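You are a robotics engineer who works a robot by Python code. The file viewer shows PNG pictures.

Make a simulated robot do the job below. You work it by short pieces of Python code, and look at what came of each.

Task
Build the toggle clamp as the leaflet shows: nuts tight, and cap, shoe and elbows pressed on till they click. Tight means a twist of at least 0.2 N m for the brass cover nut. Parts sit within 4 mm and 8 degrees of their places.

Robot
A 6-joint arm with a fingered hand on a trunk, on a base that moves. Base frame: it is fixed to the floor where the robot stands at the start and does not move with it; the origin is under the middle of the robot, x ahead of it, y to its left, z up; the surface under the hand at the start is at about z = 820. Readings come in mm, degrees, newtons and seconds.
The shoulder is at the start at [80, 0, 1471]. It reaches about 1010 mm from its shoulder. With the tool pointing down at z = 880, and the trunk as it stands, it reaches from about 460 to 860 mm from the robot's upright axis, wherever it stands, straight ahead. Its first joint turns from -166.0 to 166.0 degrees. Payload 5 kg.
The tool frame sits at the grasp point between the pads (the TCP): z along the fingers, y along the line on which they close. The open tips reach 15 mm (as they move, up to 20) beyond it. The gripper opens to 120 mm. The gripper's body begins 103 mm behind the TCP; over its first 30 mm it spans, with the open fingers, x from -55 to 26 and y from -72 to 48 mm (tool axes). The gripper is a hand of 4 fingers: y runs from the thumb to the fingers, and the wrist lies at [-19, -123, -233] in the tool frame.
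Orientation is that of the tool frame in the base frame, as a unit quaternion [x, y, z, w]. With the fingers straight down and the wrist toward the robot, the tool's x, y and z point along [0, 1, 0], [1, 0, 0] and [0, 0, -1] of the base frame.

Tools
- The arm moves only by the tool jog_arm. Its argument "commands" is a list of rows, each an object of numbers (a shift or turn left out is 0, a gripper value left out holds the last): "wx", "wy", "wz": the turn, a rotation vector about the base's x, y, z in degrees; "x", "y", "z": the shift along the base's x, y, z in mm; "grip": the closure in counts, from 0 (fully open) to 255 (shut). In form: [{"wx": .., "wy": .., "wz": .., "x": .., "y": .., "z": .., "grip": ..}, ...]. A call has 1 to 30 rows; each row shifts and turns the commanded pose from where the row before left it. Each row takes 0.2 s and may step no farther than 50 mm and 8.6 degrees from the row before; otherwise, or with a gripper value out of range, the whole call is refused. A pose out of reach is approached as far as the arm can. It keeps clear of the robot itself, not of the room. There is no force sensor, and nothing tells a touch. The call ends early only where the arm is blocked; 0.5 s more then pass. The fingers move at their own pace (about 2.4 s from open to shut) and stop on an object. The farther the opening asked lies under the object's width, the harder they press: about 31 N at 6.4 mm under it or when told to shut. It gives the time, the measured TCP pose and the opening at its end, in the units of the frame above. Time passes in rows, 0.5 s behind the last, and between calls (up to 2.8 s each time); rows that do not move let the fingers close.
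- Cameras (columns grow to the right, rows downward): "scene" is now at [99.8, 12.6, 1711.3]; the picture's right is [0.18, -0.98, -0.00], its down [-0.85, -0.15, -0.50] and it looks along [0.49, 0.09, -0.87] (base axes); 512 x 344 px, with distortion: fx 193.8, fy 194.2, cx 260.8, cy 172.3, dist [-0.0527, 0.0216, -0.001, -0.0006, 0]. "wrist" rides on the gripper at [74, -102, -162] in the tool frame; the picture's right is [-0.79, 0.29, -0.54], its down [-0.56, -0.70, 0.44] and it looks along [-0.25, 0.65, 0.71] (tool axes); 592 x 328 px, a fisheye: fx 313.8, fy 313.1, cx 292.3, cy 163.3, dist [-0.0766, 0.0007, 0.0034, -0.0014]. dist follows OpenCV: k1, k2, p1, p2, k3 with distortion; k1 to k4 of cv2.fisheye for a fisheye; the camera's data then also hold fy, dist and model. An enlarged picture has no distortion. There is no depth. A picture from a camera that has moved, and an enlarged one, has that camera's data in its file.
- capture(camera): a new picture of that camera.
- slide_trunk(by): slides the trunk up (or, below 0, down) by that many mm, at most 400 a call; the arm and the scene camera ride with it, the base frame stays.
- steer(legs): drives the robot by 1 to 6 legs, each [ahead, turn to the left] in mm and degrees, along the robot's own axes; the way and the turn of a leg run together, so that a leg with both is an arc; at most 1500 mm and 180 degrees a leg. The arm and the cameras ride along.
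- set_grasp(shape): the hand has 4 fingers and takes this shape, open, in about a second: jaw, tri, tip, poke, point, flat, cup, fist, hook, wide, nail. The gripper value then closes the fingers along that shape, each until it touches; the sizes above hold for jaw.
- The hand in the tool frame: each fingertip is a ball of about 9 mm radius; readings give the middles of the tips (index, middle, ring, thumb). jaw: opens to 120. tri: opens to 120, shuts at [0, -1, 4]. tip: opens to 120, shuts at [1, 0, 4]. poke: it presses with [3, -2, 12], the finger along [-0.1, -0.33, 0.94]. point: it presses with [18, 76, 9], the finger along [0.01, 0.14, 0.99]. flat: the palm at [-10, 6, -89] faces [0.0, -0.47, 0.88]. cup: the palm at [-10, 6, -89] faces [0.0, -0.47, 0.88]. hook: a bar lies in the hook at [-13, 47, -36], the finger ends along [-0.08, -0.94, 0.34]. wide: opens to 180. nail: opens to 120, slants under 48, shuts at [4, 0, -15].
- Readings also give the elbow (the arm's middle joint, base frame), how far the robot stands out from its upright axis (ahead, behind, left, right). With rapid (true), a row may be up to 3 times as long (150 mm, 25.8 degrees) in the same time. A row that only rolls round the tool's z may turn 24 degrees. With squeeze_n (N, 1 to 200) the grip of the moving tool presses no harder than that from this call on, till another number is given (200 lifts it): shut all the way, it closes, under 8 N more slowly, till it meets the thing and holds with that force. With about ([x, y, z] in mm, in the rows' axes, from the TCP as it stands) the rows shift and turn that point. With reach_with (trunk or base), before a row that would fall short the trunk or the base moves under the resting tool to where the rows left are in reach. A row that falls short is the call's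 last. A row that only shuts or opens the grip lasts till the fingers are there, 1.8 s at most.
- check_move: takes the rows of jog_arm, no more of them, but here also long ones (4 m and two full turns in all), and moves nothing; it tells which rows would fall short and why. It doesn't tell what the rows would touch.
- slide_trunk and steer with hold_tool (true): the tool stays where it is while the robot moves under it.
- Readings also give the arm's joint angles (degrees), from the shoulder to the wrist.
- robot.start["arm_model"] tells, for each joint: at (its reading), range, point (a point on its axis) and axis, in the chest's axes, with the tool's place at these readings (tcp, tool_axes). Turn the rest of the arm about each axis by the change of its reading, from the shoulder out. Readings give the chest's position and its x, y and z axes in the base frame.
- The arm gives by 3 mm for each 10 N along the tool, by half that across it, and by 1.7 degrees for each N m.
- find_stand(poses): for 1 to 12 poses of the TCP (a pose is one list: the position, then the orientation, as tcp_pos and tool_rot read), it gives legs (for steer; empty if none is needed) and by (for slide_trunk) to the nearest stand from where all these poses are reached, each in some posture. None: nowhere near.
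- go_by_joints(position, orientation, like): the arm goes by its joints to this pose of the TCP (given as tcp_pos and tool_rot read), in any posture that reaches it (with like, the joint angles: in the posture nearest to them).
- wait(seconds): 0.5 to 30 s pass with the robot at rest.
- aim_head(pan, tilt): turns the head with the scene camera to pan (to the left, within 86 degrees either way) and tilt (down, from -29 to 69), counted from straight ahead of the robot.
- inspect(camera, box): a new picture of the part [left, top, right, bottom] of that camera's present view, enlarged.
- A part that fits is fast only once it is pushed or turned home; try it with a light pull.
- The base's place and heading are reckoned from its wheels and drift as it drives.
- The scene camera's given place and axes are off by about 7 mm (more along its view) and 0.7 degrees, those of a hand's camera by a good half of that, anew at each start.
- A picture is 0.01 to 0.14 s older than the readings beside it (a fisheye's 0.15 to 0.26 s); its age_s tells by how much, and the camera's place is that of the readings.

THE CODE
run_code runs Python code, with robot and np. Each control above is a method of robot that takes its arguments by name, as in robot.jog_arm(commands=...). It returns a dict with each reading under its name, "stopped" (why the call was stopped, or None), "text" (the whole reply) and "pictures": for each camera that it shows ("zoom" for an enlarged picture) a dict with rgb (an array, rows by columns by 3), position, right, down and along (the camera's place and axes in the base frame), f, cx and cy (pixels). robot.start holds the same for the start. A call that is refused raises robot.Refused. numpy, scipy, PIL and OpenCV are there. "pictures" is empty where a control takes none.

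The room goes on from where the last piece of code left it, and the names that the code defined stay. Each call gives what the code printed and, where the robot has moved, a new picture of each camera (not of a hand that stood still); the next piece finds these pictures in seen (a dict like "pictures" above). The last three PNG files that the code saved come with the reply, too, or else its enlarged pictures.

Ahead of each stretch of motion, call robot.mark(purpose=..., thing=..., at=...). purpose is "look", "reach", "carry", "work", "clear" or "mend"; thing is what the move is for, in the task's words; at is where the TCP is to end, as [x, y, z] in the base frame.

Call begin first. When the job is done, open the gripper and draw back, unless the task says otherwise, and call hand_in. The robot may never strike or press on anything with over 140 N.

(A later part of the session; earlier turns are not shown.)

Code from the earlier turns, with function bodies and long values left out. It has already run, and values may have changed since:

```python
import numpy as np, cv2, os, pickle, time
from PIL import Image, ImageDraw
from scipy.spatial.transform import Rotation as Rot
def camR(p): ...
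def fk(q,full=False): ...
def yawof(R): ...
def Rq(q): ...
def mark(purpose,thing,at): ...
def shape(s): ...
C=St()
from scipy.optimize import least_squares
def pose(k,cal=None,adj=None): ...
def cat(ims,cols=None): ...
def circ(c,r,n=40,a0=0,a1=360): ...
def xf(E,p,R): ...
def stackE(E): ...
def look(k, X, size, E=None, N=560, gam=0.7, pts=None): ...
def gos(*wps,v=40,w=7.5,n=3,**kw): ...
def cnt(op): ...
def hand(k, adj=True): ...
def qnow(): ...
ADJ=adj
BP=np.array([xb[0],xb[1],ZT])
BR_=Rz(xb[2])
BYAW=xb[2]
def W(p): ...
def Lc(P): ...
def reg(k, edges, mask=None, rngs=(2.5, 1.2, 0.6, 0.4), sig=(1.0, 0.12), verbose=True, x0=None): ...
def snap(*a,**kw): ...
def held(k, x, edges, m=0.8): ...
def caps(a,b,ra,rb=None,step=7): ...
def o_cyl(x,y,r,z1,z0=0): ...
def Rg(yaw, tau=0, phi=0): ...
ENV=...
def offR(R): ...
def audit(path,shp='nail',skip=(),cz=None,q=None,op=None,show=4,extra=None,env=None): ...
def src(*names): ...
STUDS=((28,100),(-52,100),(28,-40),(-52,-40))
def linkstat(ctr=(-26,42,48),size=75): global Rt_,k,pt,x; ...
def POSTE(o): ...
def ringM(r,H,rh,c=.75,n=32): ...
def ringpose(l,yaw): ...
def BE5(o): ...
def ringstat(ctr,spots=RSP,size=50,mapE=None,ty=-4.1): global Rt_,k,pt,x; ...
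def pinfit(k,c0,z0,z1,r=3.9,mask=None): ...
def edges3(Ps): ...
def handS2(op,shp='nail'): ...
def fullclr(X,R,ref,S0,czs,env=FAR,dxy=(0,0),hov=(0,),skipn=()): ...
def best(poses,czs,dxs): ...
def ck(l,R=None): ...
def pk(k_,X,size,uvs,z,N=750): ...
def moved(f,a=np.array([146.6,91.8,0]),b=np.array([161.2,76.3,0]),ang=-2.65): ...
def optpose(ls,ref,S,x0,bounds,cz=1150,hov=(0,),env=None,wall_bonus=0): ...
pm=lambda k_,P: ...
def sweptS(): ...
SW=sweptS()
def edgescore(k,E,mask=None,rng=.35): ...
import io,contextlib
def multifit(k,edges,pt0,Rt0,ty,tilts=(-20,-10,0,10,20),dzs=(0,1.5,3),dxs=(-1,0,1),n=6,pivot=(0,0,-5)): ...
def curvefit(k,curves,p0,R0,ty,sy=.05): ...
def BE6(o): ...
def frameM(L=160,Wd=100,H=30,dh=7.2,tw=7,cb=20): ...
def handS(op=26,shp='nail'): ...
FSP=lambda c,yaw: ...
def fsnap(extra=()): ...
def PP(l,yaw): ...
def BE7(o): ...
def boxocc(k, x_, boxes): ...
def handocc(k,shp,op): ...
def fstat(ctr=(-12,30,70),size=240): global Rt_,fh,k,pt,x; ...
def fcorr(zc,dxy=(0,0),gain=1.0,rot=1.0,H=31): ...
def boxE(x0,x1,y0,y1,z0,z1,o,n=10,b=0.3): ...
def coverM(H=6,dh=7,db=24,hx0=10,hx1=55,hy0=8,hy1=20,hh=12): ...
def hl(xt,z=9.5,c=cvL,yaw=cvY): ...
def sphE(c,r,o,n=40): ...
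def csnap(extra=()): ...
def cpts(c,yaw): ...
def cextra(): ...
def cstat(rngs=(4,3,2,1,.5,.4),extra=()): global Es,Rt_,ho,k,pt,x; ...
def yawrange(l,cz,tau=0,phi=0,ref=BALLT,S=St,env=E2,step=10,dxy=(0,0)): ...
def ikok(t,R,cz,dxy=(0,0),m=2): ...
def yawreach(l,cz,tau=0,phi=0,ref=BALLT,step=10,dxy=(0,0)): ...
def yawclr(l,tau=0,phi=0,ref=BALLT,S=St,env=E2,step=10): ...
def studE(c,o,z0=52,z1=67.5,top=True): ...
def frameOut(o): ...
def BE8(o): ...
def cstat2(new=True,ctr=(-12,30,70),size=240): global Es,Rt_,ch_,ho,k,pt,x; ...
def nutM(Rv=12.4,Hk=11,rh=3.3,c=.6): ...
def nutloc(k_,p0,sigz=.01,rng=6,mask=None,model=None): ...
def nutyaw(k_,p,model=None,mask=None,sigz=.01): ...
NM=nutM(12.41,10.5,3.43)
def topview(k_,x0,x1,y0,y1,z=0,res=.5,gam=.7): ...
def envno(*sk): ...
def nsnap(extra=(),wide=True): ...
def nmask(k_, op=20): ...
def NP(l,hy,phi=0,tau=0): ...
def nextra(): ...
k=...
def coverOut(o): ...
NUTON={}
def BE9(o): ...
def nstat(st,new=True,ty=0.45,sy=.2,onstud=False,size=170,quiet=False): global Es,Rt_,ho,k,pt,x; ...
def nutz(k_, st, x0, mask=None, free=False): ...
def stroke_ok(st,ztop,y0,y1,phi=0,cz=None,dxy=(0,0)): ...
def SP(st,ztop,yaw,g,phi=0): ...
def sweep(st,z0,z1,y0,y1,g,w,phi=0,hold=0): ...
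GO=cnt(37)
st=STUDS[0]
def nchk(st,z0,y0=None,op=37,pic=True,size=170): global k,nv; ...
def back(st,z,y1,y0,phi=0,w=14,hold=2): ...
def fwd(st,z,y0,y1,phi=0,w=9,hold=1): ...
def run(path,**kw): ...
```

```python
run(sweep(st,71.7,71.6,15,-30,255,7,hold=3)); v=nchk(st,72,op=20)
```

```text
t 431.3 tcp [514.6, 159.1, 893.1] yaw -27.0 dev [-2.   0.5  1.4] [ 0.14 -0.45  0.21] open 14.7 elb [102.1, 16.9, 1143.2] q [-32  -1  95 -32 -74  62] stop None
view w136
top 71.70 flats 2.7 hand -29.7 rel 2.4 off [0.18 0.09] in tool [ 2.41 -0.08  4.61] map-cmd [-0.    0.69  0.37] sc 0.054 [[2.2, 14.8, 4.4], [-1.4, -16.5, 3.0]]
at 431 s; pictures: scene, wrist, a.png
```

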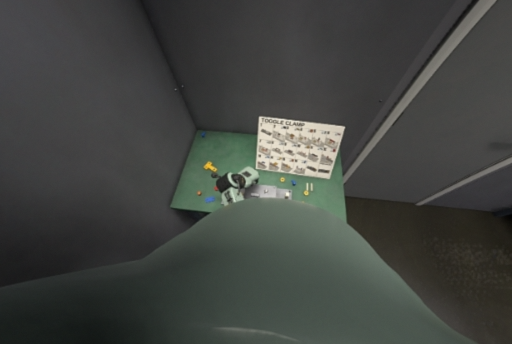

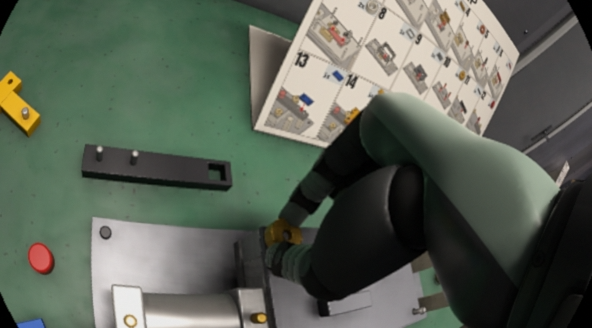

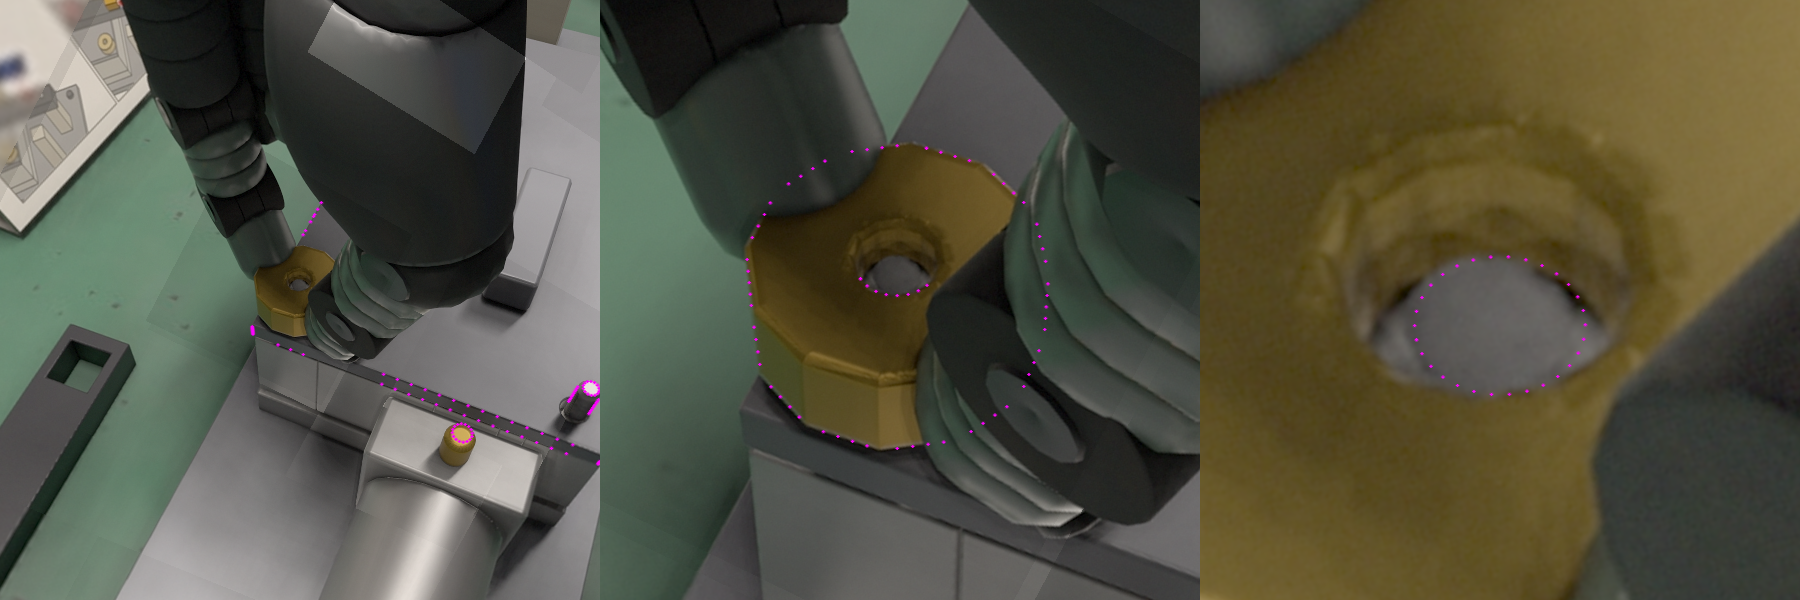

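```python
run(sweep(st,71.6,71.6,-30,-42,255,4,hold=3)); v=nchk(st,71.7,op=20)
```

```text
t 432.6 tcp [514.2, 159.2, 893.1] yaw -38.6 dev [-2.2  0.3  1.4] [ 0.09 -0.46  0.63] open 14.8 elb [122.7, 30.0, 1145.4] q [-34   2  92 -36 -82  74] stop None
view w137
top 71.63 flats 20.1 hand -41.3 rel 1.5 off [0.1  0.03] in tool [ 2.47 -0.06  4.48] map-cmd [-0.3   0.6   0.18] sc 0.052 [[2.2, 14.8, 4.4], [0.8, -15.6, 3.6]]
at 433 s; pictures: scene, wrist, a.png
```

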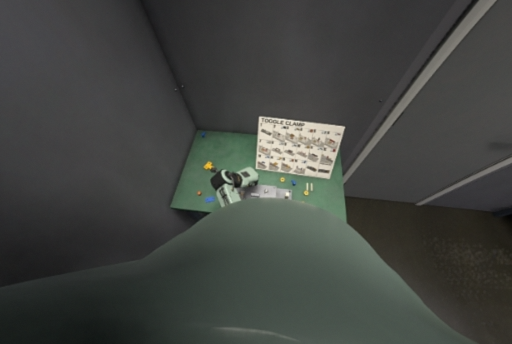

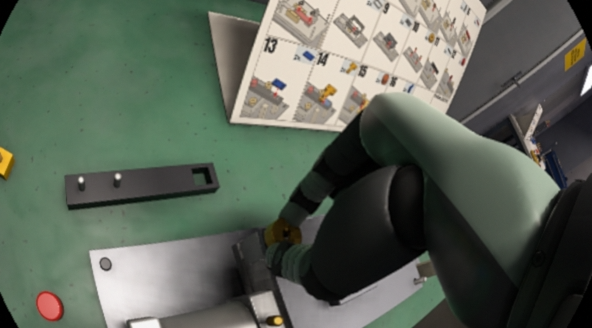

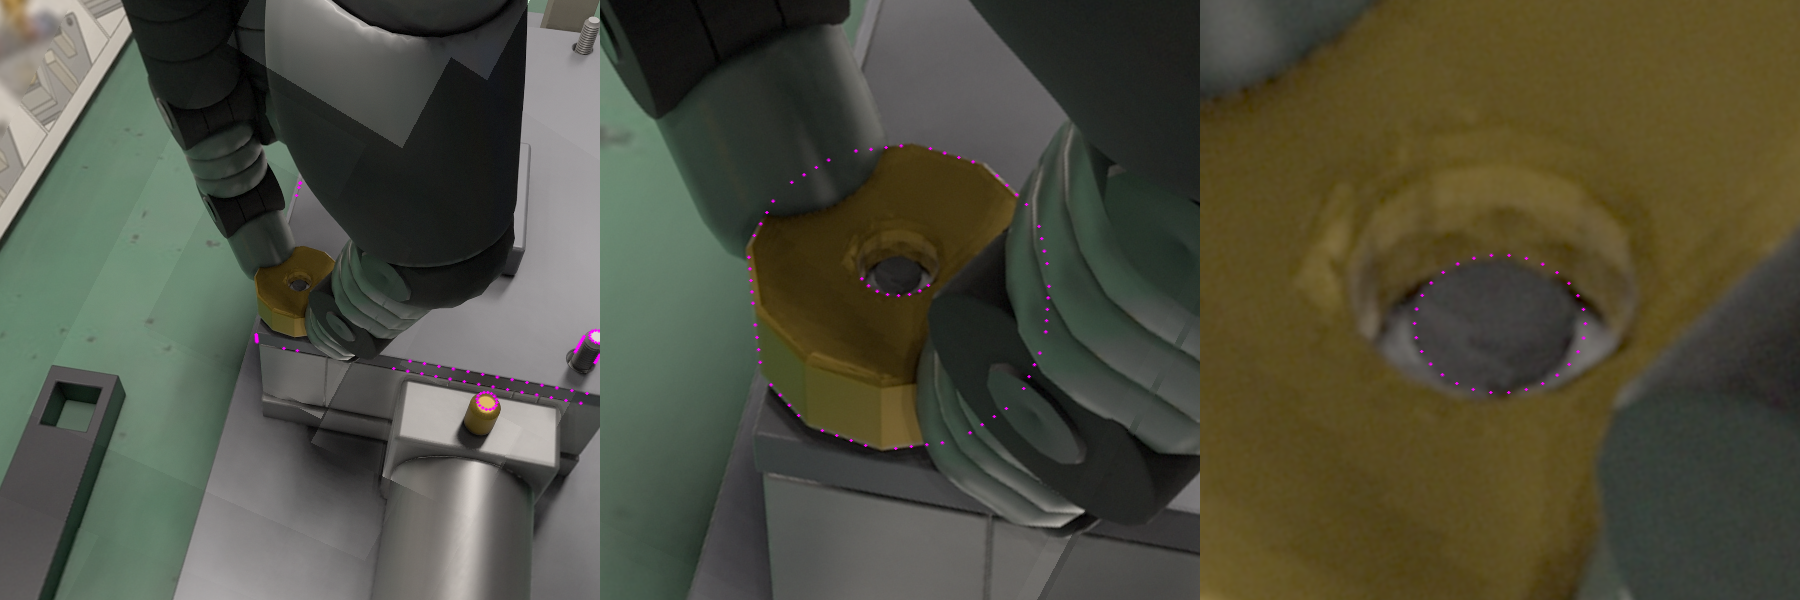

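```python
run(sweep(st,71.6,71.5,-42,-77,255,7,hold=3)); v=nchk(st,71.6,op=20)
```

```text
t 434.5 tcp [515.7, 158.2, 891.2] yaw -73.7 dev [-0.5 -1.7 -0.4] [-0.28 -0.5   0.51] open 12.1 elb [181.8, 73.7, 1162.0] q [ -36   13   77  -36 -101  106] stop None
view w138
top 72.35 flats 11.3 hand -76.5 rel -2.2 off [ 0.06 -0.02] in tool [ 1.05 -3.8   3.47] map-cmd [ 1.6  -2.36  0.01] sc 0.020 [[4.2, 11.2, 3.9], [-8.0, -13.5, 1.2]]
at 435 s; pictures: scene, wrist, a.png
```

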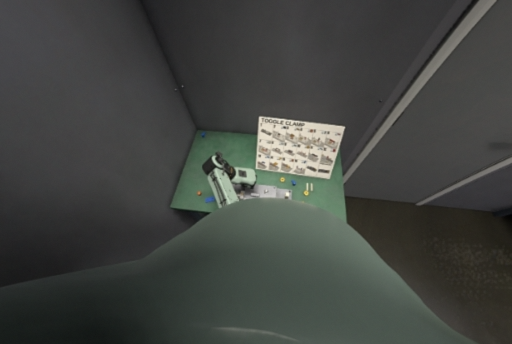

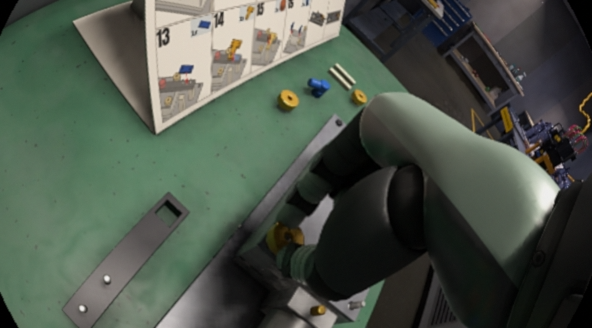

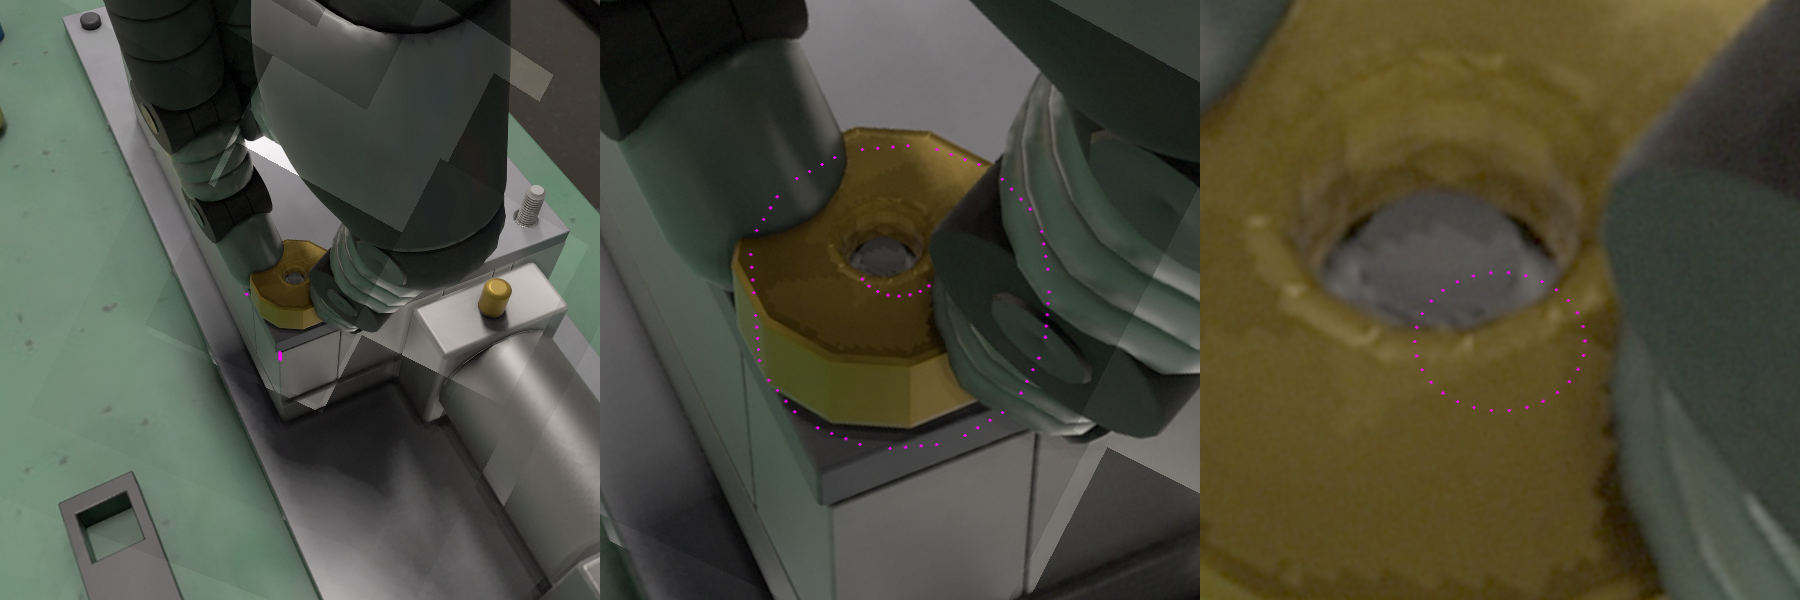

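```python
ADJ.pop(k,None); print(C.r['fingertips'],C.r['tool_rot'],np.degrees(Rot.from_matrix(Rq(C.r['tool_rot'])@C.R.T).as_rotvec()))
def nutfree(k_,st,z,op=20,mask=None):
    nm=mask or nmask(k_,op); x_,xt,E=nutloc(k_,W((*st,z)),rng=4,mask=nm); x_,xt,E=nutyaw(k_,x_[:3],mask=nm); hy=yawof(hand(k_)[1])-BYAW
    print('  nut',Lc(x_[:3]),'flats %.1f hand %.1f'%((x_[3]-BYAW-15)%30,hy),'tool',xt); return x_,E
x_,E=nutfree(k,st,71.5)
t,R=hand(k); o=pose(k)[0]; ft=np.array(C.r['fingertips'])
Image.fromarray(look(k,x_[:3],70,E+[sphE(t+R@(f_+[0,0,5.2]),9,o) for f_ in ft[[0,3]]],N=900,gam=.5)).save('a.png')
```

```text
[[4.2, 11.2, 3.9], [-11.5, -3.0, -68.7], [-33.6, -5.1, -77.6], [-8.0, -13.5, 1.2]] [0.99, 0.142, 0.004, 0.003] [-0.28 -0.5   0.51]
  nut [28.3  98.01 71.5 ] flats 2.5 hand -76.5 tool [ 0.8  -1.01  3.91]
at 435 s; pictures: a.png
```

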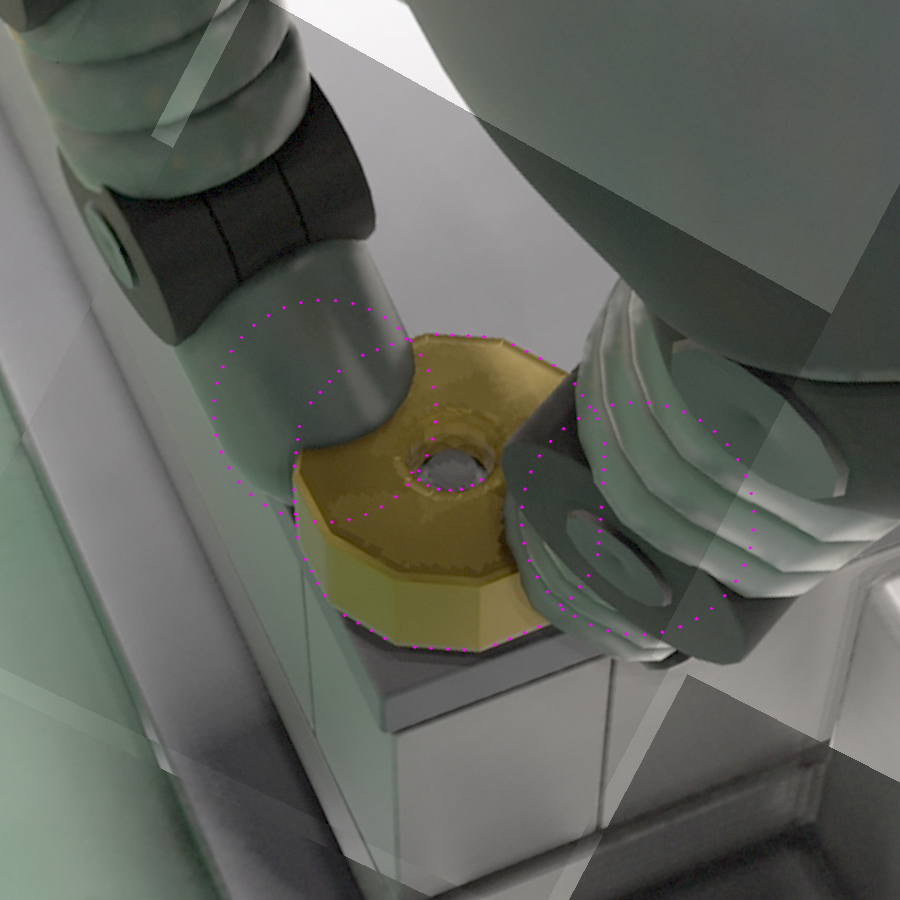

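```python
def rawdir(p,uv):
    K=np.array([[p['f'],0,p['cx']],[0,p['fy'],p['cy']],[0,0,1.]]); n=cv2.fisheye.undistortPoints(np.array(uv,float).reshape(-1,1,2),K,np.array(p['dist'],float)).reshape(-1,2)
    d=np.c_[n,np.ones(len(n))]; return d/np.linalg.norm(d,axis=1)[:,None]
def raydepth(o,d,mx=2500):
    s=60.
    for i in range(200):
        P=Lc(o+d*s)[None]; 
        if P[0,0]<-125 and P[0,2]<0 or P[0,1]<-380: return mx
        m=min(f(P)[0] for f in ENV.values())
        if m<.5: return s
        s+=max(m*.8,.5)
        if s>mx: return mx
    return s
TB=[(u,v) for u in range(70,560,70) for v in (35,100,165,230,295) if not (u>255 and v>75 and u<590) ]+[(490,90),(540,120)]
def tqsnap():
    p=robot.capture(camera='wrist')['pictures']['wrist']; T=[]
    for u,v in TB:
        z=robot.inspect(camera='wrist',box=[u-32.,v-32.,u+32.,v+32.])['pictures']['zoom']; T.append(z)
    return p,T
TQ0=tqsnap(); print(len(TB),TQ0[1][0]['rgb'].shape,{k_:v for k_,v in TQ0[1][0].items() if k_!='rgb'})
cat([cv2.resize(z['rgb'],(200,200)) for z in TQ0[1]],7).save('a.png')
```

```text
21 (592, 592, 3) {'position': array([ 556.2,  277.8, 1054.3]), 'right': array([-0.68, -0.5 ,  0.54]), 'down': array([-0.73,  0.51, -0.45]), 'along': array([-0.05, -0.7 , -0.71]), 'f': 863.9, 'cx': 1249.6, 'cy': 857.3, 'age_s': 0.254}
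at 435 s; pictures: a.png
```

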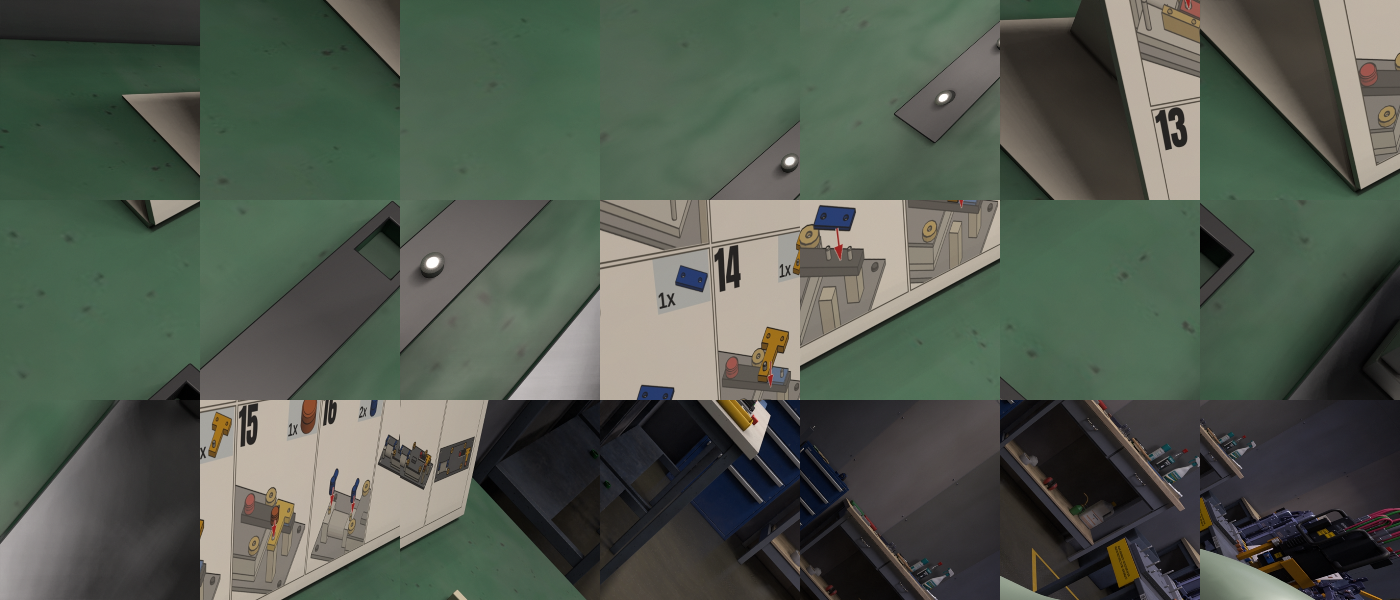

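```python
def springback(A,B):
    o=np.array(A[0]['position']); Rc=camR(A[0]); D=[];N=[];S=[]
    for a,b in zip(A[1],B[1]):
        g0,g1=[cv2.GaussianBlur(cv2.cvtColor(z['rgb'],cv2.COLOR_RGB2GRAY),(0,0),1.5) for z in (a,b)]
        g1=np.clip(g1*(g0.mean()/g1.mean()),0,255).astype(np.uint8)
        P=cv2.goodFeaturesToTrack(g0,12,.15,40,blockSize=15)
        if P is None: continue
        Q,ok,er=cv2.calcOpticalFlowPyrLK(g0,g1,P,None,winSize=(41,41),maxLevel=3); P2,ok2,_=cv2.calcOpticalFlowPyrLK(g1,g0,Q,None,winSize=(41,41),maxLevel=3)
        ev=cv2.cornerMinEigenVal(g0,15)
        for p_,q_,p2,k1 in zip(P[:,0],Q[:,0],P2[:,0],ok[:,0]&ok2[:,0]):
            if not k1 or np.linalg.norm(p2-p_)>.3 or min(p_.min(),q_.min())<25 or max(p_.max(),q_.max())>g0.shape[0]-25 or ev[int(p_[1]),int(p_[0])]<2e-5: continue
            d0=np.array([(p_[0]-a['cx'])/a['f'],(p_[1]-a['cy'])/a['f'],1]); d1=np.array([(q_[0]-b['cx'])/b['f'],(q_[1]-b['cy'])/b['f'],1])
            d0=Rc@d0/np.linalg.norm(d0); D.append(d0); N.append(Rc@d1/np.linalg.norm(d1)); S.append(raydepth(o,d0))
    D,N,S=map(np.array,(D,N,S)); X=o+D*S[:,None]; tcp=np.array(C.r['tcp_pos'])
    def f(v):
        Q=Rot.from_rotvec(np.radians(v[3:])).as_matrix(); o2=tcp+v[:3]+Q@(o-tcp); d=(X-o2)@Q; d/=np.linalg.norm(d,axis=1)[:,None]; return np.degrees(d-N).ravel()/.01
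    s=least_squares(f,np.zeros(6),loss='cauchy'); sd=np.sqrt(np.diag(np.linalg.inv(s.jac.T@s.jac)))
    print(len(D),'pts; shift',np.round(s.x[:3],2),'turn',np.round(s.x[3:],3),'sd',np.round(sd[3:],3),'res %.3f'%(np.median(np.abs(s.fun))*.01),'=> twist about %.2f N m'%(-s.x[5]/1.7)); return s.x
mark('clear','brass cover nut',np.array(C.r['tcp_pos'])+[0,0,35])
run([(C.p,C.R,GO)]*4); print(C.r['fingertips'])
TQ1=tqsnap(); springback(TQ0,TQ1)
k=snap([(W((*st,68)),45),(W((*st,56)),100)]); x_,E=nutfree(k,st,71.5,op=37)
Image.fromarray(look(k,x_[:3],70,E,N=700,gam=.5)).save('a.png')
```

```text
t 436.5 tcp [511.6, 158.3, 892.6] yaw -73.6 dev [-4.6 -1.6  1. ] [-0.18 -0.37  0.63] open 34.4 elb [182.1, 72.7, 1159.9] q [ -36   12   78  -36 -102  106] stop None
[[0.9, 26.4, 5.6], [-10.7, -5.2, -56.3], [-33.1, -7.3, -65.9], [-0.8, -28.5, 4.6]]
120 pts; shift [-2.71 -0.12  0.99] turn [-0.12  0.2   0.09] sd [0.   0.01 0.  ] res 0.003 => twist about -0.05 N m
view w139
  nut [27.8  99.12 71.5 ] flats 0.7 hand -76.3 tool [ 3.76 -0.95  4.03]
at 437 s; pictures: scene, wrist, a.png
```

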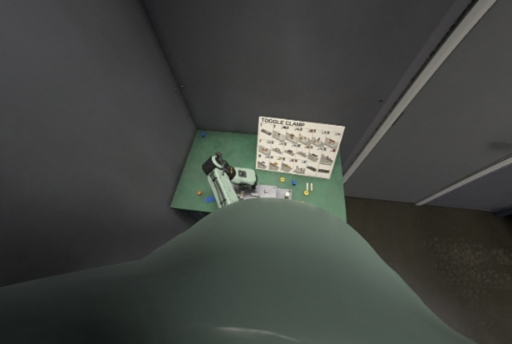

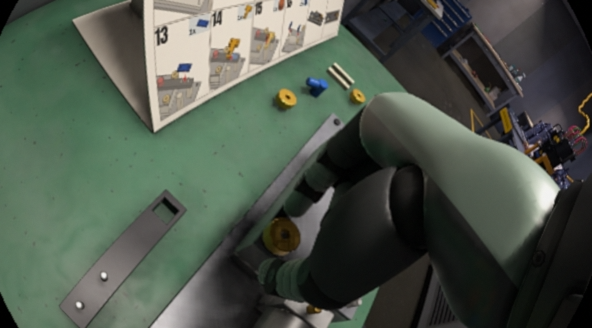

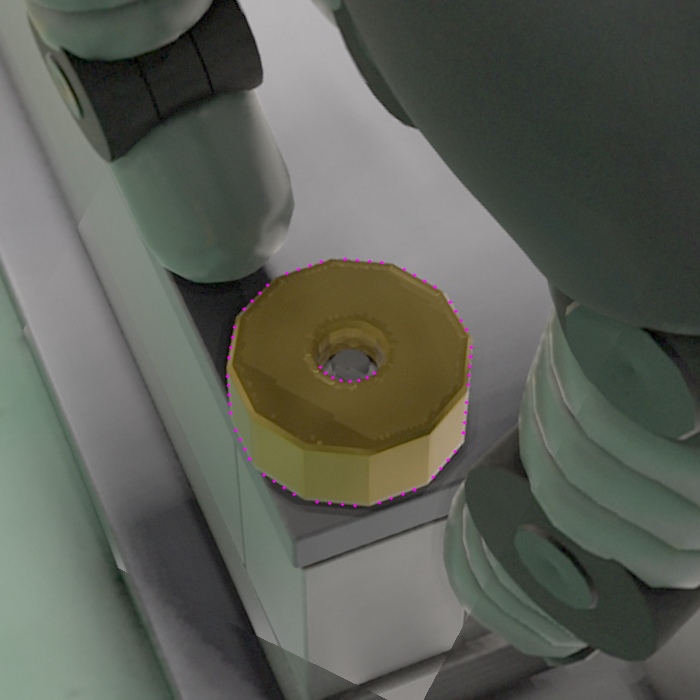

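```python
def dq(v):
    q=qnow(); T,P,A=fk(q,True); tcp=T[:3,3] if np.ndim(T)==2 else None
    J=np.array([np.r_[np.cross(A[i],tcp-P[i])*np.pi/180,A[i]] for i in range(6)]).T
    return np.linalg.solve(J,v),J,P,A,tcp
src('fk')
sb=springback(TQ0,TQ1); d,J,P,A,tcp=dq(sb); print('dq',np.round(d,3)); print(np.round(A,2)); print(np.round(P-tcp))
print(robot.start['arm_model'])
```

```text
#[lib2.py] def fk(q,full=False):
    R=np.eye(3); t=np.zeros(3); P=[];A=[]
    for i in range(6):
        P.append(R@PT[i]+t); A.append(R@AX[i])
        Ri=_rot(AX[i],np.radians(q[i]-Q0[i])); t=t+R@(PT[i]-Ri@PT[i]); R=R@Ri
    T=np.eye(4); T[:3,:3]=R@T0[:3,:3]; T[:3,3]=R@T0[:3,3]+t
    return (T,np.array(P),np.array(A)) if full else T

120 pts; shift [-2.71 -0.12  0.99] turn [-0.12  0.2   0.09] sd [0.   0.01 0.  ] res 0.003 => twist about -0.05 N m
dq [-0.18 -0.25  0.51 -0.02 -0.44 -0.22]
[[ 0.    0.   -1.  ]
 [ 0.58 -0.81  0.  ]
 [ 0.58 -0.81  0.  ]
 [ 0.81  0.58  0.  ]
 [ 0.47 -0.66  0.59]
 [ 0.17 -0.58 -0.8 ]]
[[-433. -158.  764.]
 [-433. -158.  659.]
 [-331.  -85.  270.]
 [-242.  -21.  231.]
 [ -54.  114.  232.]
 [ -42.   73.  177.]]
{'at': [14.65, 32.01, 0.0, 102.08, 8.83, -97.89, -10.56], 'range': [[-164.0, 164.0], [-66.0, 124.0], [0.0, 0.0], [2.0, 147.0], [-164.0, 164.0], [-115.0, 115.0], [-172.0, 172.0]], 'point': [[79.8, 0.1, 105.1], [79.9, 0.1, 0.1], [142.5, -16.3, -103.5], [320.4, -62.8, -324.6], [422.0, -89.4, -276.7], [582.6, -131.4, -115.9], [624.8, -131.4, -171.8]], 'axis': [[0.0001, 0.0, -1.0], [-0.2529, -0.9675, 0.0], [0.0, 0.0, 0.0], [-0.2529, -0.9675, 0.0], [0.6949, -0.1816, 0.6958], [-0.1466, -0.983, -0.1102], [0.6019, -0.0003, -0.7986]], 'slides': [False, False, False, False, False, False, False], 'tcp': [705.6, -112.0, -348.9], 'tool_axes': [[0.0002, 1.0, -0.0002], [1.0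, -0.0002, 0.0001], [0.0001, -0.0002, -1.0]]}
at 437 s; pictures: none, as the robot has not moved
```

```python
ENV['nutFL']=o_cyl(28,100,12.5,71.6); NUTON[st]=71.5
for yaw in (-77,0,30,60,90):
    for dz in (25,35,45):
        R=Rg(yaw+BYAW,0,0); r=fullclr(W((28,100,66.3+dz)),R,np.array([1,0,9.7]),SW,(1551,),env=ENV); print(yaw,dz,r[0],r[2][:2],r[3])
print(SW['sweep'][:,:3].min(0),SW['sweep'][:,:3].max(0))
```

```text
-77 25 10.9 [(10.9, 'sweep', 'nutFL'), (14.6, 'sweep', 'crank')] [ -35.   13.   81.  -36. -105.  103.]
-77 35 20.7 [(20.7, 'sweep', 'nutFL'), (21.2, 'sweep', 'crank')] [ -35.   13.   83.  -36. -106.  102.]
-77 45 29.2 [(29.2, 'sweep', 'crank'), (30.7, 'sweep', 'nutFL')] [ -35.   13.   85.  -37. -108.  101.]
0 25 10.9 [(10.9, 'sweep', 'nutFL'), (15.0, 'thumb', 'sNL')] [-23.  -5. 103. -13. -63.  22.]
0 35 20.7 [(20.7, 'sweep', 'nutFL'), (24.1, 'thumb', 'sNL')] [-23.  -5. 105. -13. -65.  22.]
0 45 30.7 [(30.7, 'sweep', 'nutFL'), (33.5, 'thumb', 'sNL')] [-23.  -5. 106. -13. -66.  22.]
30 25 10.9 [(10.9, 'sweep', 'nutFL'), (11.4, 'thumb', 'handle')] [-12.  -4. 102.  14. -63. -23.]
30 35 20.7 [(20.7, 'sweep', 'nutFL'), (21.4, 'thumb', 'handle')] [-12.  -4. 103.  13. -65. -22.]
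30 45 30.7 [(30.7, 'sweep', 'nutFL'), (31.4, 'thumb', 'handle')] [-12.  -4. 105.  13. -66. -22.]
60 25 10.9 [(10.9, 'sweep', 'nutFL'), (15.6, 'thumb', 'handle')] [ -6.   3.  94.  31. -77. -59.]
60 35 20.7 [(20.7, 'sweep', 'nutFL'), (24.4, 'thumb', 'handle')] [ -6.   3.  96.  31. -78. -58.]
60 45 30.7 [(30.7, 'sweep', 'nutFL'), (33.7, 'thumb', 'handle')] [ -6.   3.  97.  31. -80. -57.]
90 25 10.9 [(10.9, 'sweep', 'nutFL'), (16.7, 'sweep', 'sFL')] [ -5.  12.  82.  37. -93. -86.]
90 35 20.7 [(20.7, 'sweep', 'nutFL'), (25.7, 'sweep', 'sFL')] [ -5.  12.  84.  37. -94. -85.]
90 45 30.7 [(30.7, 'sweep', 'nutFL'), (35.0, 'sweep', 'sFL')] [ -5.  12.  86.  37. -95. -84.]
[ -38.    -15.64 -101.41] [ 15.   137.59   8.  ]
at 437 s; pictures: none, as the robot has not moved
```

```python
pa=[SP(st,80,-77,GO),SP(st,90,-72,GO)]+sweep(st,90,106,-72,90,GO,14,hold=1)
audit(pa,'tip',skip=('table',),op=37,show=3)
mark('reach','brass cover nut',SP(st,71.5,90,GO)[0]+offR(C.R))
run(pa); shape('tri')
run([(C.p,C.R,cnt(40))]*2); print(C.r['fingertips'],C.r['opening'])
k=snap([(C.p+offR(C.R),110),(W((*st,68)),45),(W((*st,56)),100)])
t,R=hand(k); o=pose(k)[0]; ft=np.array(C.r['fingertips'])
Image.fromarray(look(k,t+R@[-5,5,10],150,[sphE(t+R@(f_+[0,0,5.2]),9,o) for f_ in ft],N=1000,gam=.5)).save('a.png')
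```

```text
margins [128.5  60.5  43.4 126.9  12.1  67.2] err 0.00 max step [ 4.9  4.2  5.5 12.4  8.1 20.6]
rows 16 [(5.0, 'thumb', 'nutFL', 0), (8.8, 'index', 'frame', 0), (14.8, 'thumb', 'sFL', 0)]
t 440.1 tcp [517.3, 159.0, 926.7] yaw 93.4 dev [-2.3  0.   0.6] [0.23 0.12 0.62] open 34.2 elb [202.7, 7.9, 1167.1] q [ -4  12  84  37 -94 -85] stop None
tri 111.9 [[10.0, 66.2, 5.1], [-11.4, 66.3, 5.1], [-33.1, -7.3, -65.9], [-0.4, -68.2, 2.2]]
t 443.6 tcp [517.2, 158.9, 926.5] yaw 93.2 dev [-2.4 -0.1  0.4] [0.11 0.23 0.39] open 39.3 elb [202.7, 7.9, 1167.1] q [ -4  12  84  37 -94 -85] stop None
[[10.9, 28.9, 4.9], [-11.3, 27.8, 5.0], [-32.9, -8.1, -65.5], [-0.5, -29.7, 2.7]] 39.3
view w140
at 444 s; pictures: scene, wrist, a.png
```

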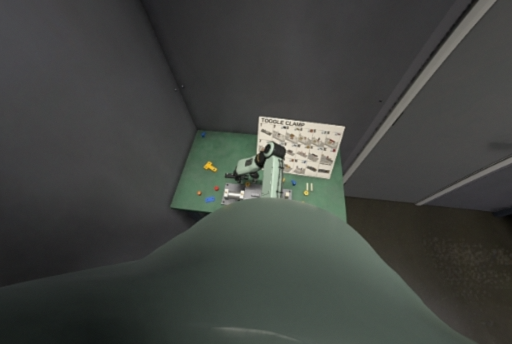

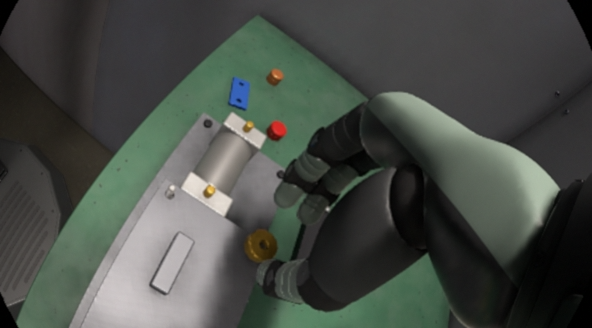

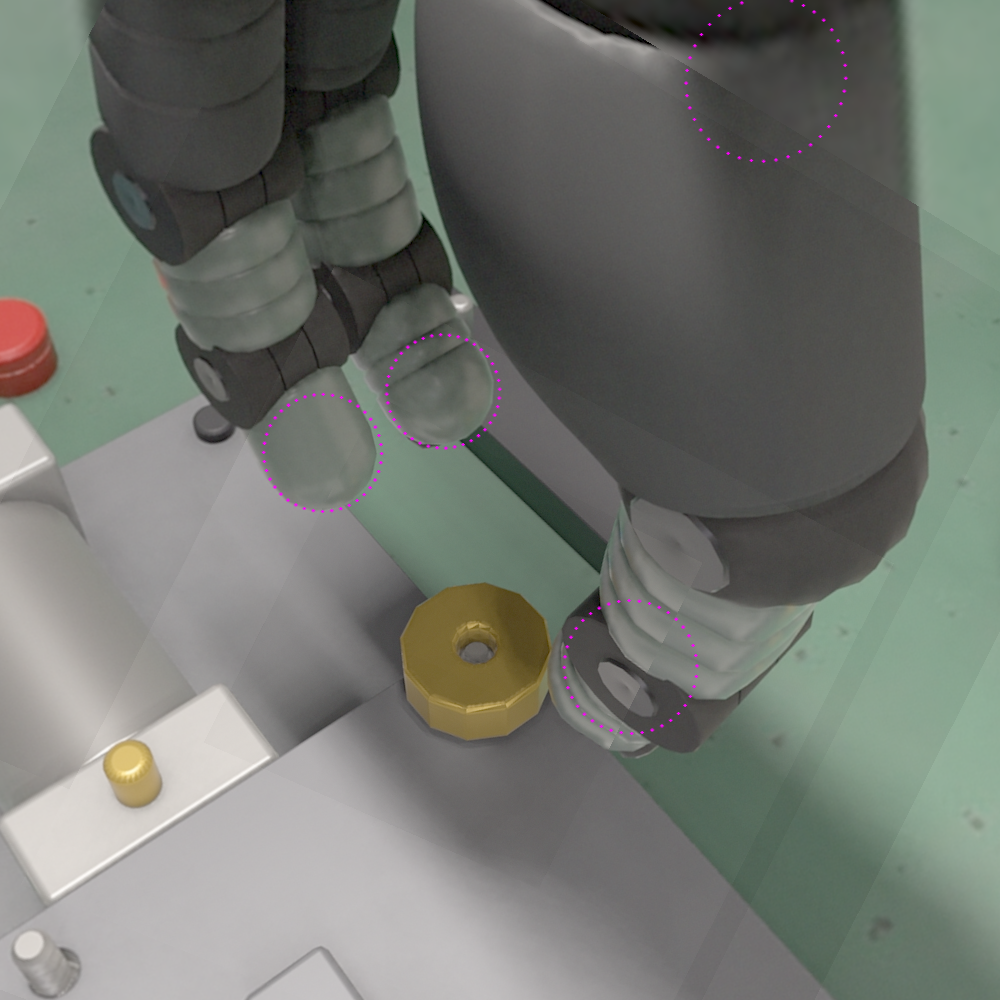

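```python
_handS4=handS
def handS(op=26,shp='nail'):
    if shp!='tri': return _handS4(op,shp)
    S=_handS4(op,'tip'); h=op/2+9.0
    for n,x_,z,m_ in (('index',11.5,10,(12,32,-92)),('mid',-10.5,10.2,(-10,32,-92))):
        S[n]=np.vstack([caps((x_,h,z),(x_,h+6,z-17),9.3,10),caps((x_,h+6,z-17),(x_,40+op*.3,z-48),10,11),caps((x_,40+op*.3,z-48),m_,11,13)])
    return S
SHP='tri'
def nmask(k_,op=20):
    t,R=hand(k_); ft=np.array(C.r['fingertips']); ho=handocc(k_,SHP,op); cs=[t+R@(f_+[1,1.5,5.2]) for f_ in ft[:2] if f_[2]>-10]
    return lambda kk,P: ho(kk,P)&np.all([np.linalg.norm(P-c_,axis=1)>11 for c_ in cs],axis=0)
def nchk(st,z0,y0=None,op=37,pic=True,size=170):
    global k,nv
    k=snap([(W((*st,z0-5)),45),(W((*st,z0-2)),22),(W((*st,56)),100)]+[(W((*c,62)),45) for c in STUDS if c!=st]+[(W((-12,30,56)),200),(W((-26,52,62)),80),(W((-26,121,58)),50),(W((-51,-90,75)),45),(W((0,-107,56)),45)])
    ho=handocc(k,SHP,op); x0=np.r_[W((*st,z0)),0,0,0]; hd=held(k,x0,NM,2); oc=[held(k,np.r_[W((*c,z)),0,0,0],NM,1.5) for c,z in NUTON.items() if c!=st]
    def mk(k_,P):
        m=ho(k_,P)&hd(k_,P)
        for f in oc: m&=f(k_,P)
        return m
    E=reg(k,BE9,mask=mk,rngs=(3,1.5,.8,.5,.3),verbose=False); nm=nmask(k,op); c=[]
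    for yy in (range(0,30,6) if y0 is None else [y0]):
        with contextlib.redirect_stdout(io.StringIO()): v,En=nutz(k,st,np.r_[x0[:3],yy+BYAW],nm)
        c.append((edgescore(k,En,nm),v,En))
    s,v,En=max(c,key=lambda r:r[0]); t,R=hand(k); hy=yawof(R)-BYAW; nv=v
    rel=(v[3]-BYAW-15-hy+15)%30-15; dr=np.degrees(Rot.from_matrix(R@C.R.T).as_rotvec())
    print('top %.2f flats %.1f hand %.1f rel %.1f'%(v[2],(v[3]-BYAW-15)%30,hy,rel),'in tool',np.round(R.T@(W((st[0]+v[0],st[1]+v[1],v[2]))-t),1),'dev',np.round(t-C.p-offR(C.R),1),np.round(dr,2),'sc %.3f'%s,[f_ for f_ in C.r['fingertips'] if f_[2]>-10])
    if pic:
        P,T=stackE(E); m=mk(k,P)
        cat([look(k,W((*st,62)),size,[(P[m],T[m])],N=600),look(k,W((*st,v[2]-6)),56,En,N=600),look(k,W((*st,v[2]-1.5)),14,xf([circ([*st,69.2],2.0,30)],BP,BR_),N=600,gam=.5)]).save('a.png')
    return v
v=nchk(st,71.5,op=40,pic=False)
NG=np.array([0.7,1.3,4.2]); DLT=np.array([0.2,0.9,0.1]); GO=cnt(38)
gos(SP(st,71.5,91,GO),v=12,n=2)
v=nchk(st,71.5,op=38,pic=False)
```

```text
view w141
top 71.60 flats 1.3 hand 90.4 rel 0.9 in tool [ 2.9  1.1 37.9] dev [ 0.9  0.8 -0.9] [ 0.15 -0.06  0.43] sc 0.056 [[10.9, 28.9, 4.9], [-11.3, 27.8, 5.0], [-0.5, -29.7, 2.7]]
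t 444.8 tcp [515.0, 158.9, 892.6] yaw 94.2 dev [-3.2  0.2  1.2] [0.1  0.46 0.43] open 37.3 elb [205.8, 10.7, 1162.2] q [ -5  13  78  37 -90 -89] stop None
view w142
top 71.55 flats 1.7 hand 91.4 rel 0.3 in tool [0.9 0.7 4.3] dev [0.4 1.4 0.2] [0.09 0.2  0.37] sc 0.050 [[11.0, 27.6, 4.7], [-11.3, 26.6, 4.6], [0.6, -29.2, 2.8]]
at 445 s; pictures: scene, wrist, 2222_zoom.png, 2223_zoom.png, 2224_zoom.png
```

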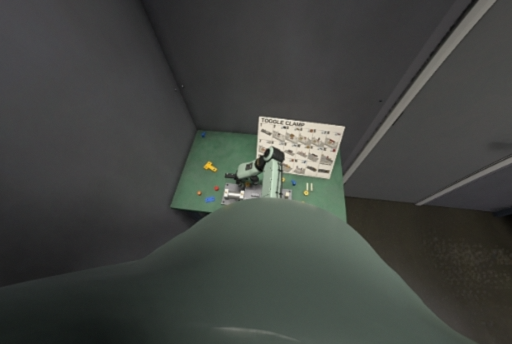

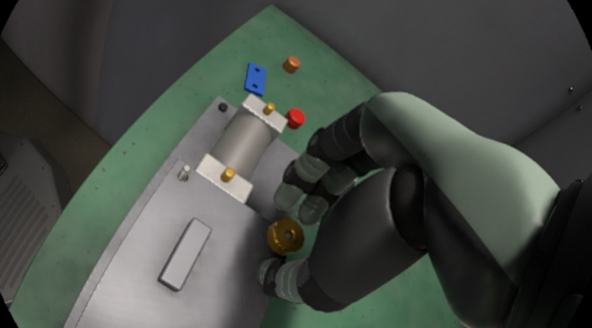

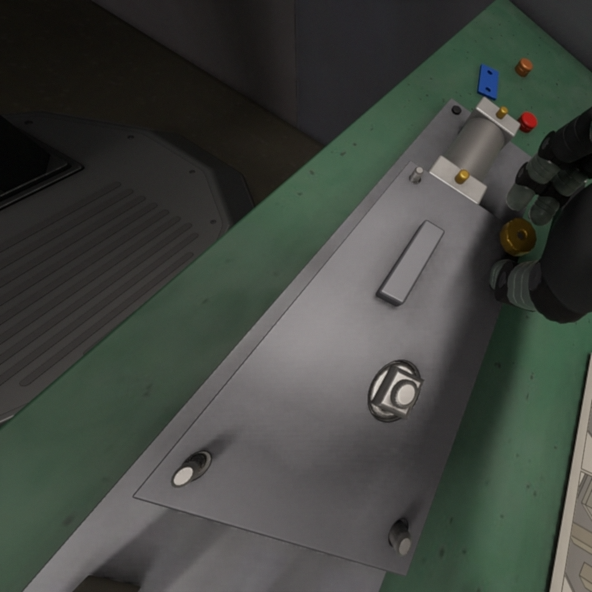

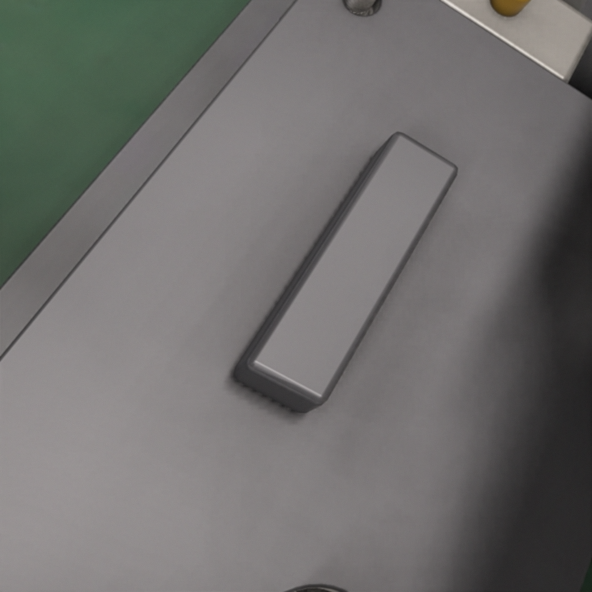

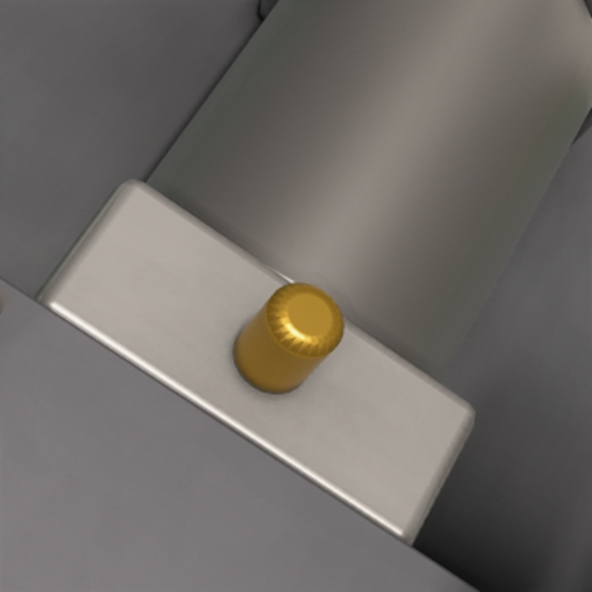

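```python
mark('work','brass cover nut',C.r['tcp_pos'])
run([(C.p,C.R,255)]*3,squeeze_n=31); v=nchk(st,71.5,op=18,pic=False)
y=91
for i in range(2):
    run([SP(st,71.5,y-a,255) for a in (3,6,8,8,8)],quiet=True); y-=8; v=nchk(st,71.5,op=18)
```

```text
t 446.8 tcp [515.8, 159.3, 892.8] yaw 94.2 dev [-2.4  0.6  1.4] [0.1  0.46 0.43] open 7.0 elb [205.8, 10.7, 1162.2] q [ -5  13  78  37 -90 -89] stop None
view w143
top 71.87 flats 3.8 hand 91.3 rel 2.5 in tool [0.9 0.8 3.8] dev [0.4 1.4 0.1] [0.15 0.28 0.3 ] sc 0.057 [[11.4, 10.5, 4.6], [-11.0, 9.5, 3.4], [-0.7, -14.2, 3.1]]
view w144
top 72.18 flats 15.1 hand 83.1 rel -8.0 in tool [1.5 3.8 4.6] dev [ 0.9 -1.7  1.2] [0.28 0.08 0.1 ] sc 0.050 [[14.6, 10.6, 6.5], [-14.9, -3.1, -0.3], [-3.7, -7.1, 1.0]]
view w145
top 72.23 flats 15.1 hand 75.6 rel -0.5 in tool [4.2 6.1 5.8] dev [ 2.8 -4.6  2.4] [0.06 0.03 0.63] sc 0.045 [[15.4, 12.8, 6.7], [-13.7, -3.1, 0.3], [-3.8, -7.8, 2.0]]
at 450 s; pictures: scene, wrist, a.png
```

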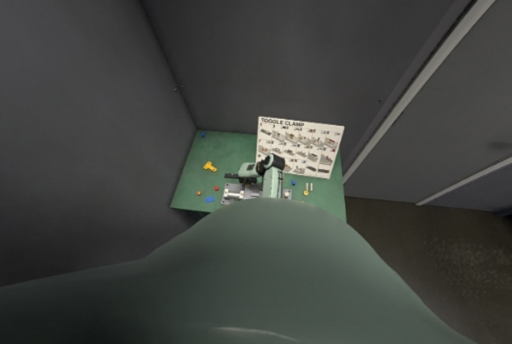

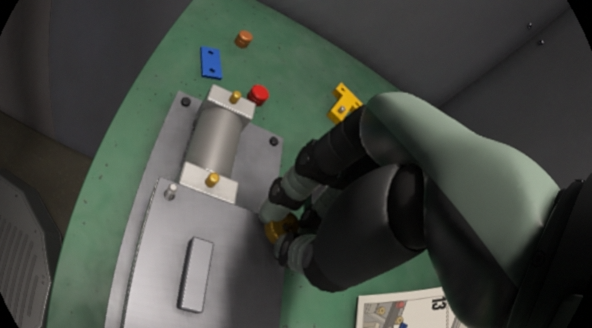

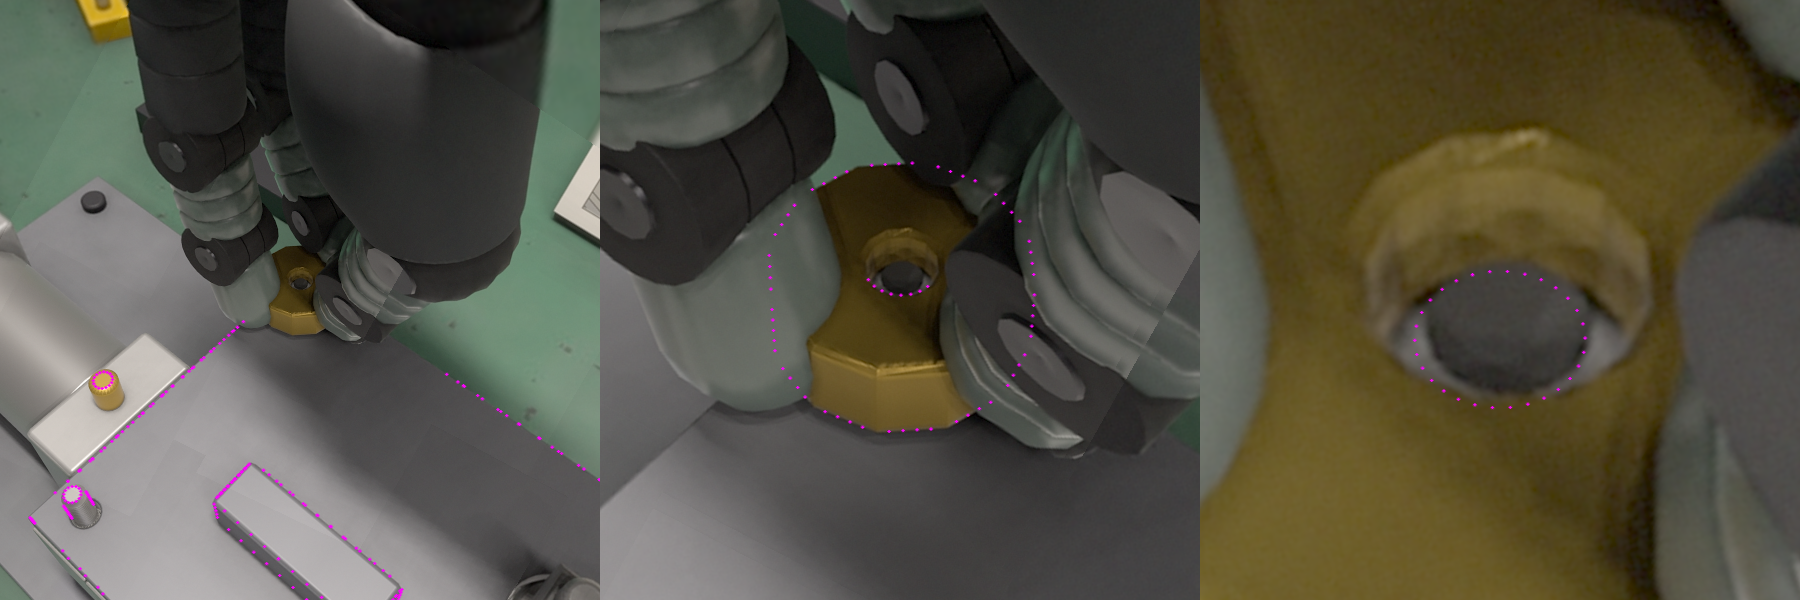

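```python
TQ0=tqsnap()
run([(C.p,C.R,GO)]*5); print(C.r['fingertips'])
TQ1=tqsnap(); sb=springback(TQ0,TQ1); print('dq',np.round(dq(sb)[0],2))
v=nchk(st,71.5,op=38)
```

```text
t 451.9 tcp [515.0, 157.2, 892.4] yaw 78.3 dev [-2.7 -1.4  1. ] [-0.08  0.35  0.48] open 37.8 elb [173.2, 7.9, 1153.4] q [ -4   7  84  36 -82 -76] stop None
[[11.7, 28.5, 5.0], [-11.1, 27.8, 4.5], [-32.8, -9.1, -64.6], [-0.2, -28.9, 3.1]]
46 pts; shift [-1.91  5.91 -3.28] turn [ 0.09  0.33 -0.06] sd [0.01 0.01 0.01] res 0.016 => twist about 0.03 N m
dq [-0.74  0.   -0.58  0.02  0.68  0.51]
view w146
top 71.83 flats 16.2 hand 75.6 rel 0.6 in tool [1.1 1.2 3.7] dev [ 0.7  0.8 -0.1] [-0.    0.3   0.58] sc 0.049 [[11.7, 28.5, 5.0], [-11.1, 27.8, 4.5], [-0.2, -28.9, 3.1]]
at 453 s; pictures: scene, wrist, a.png
```

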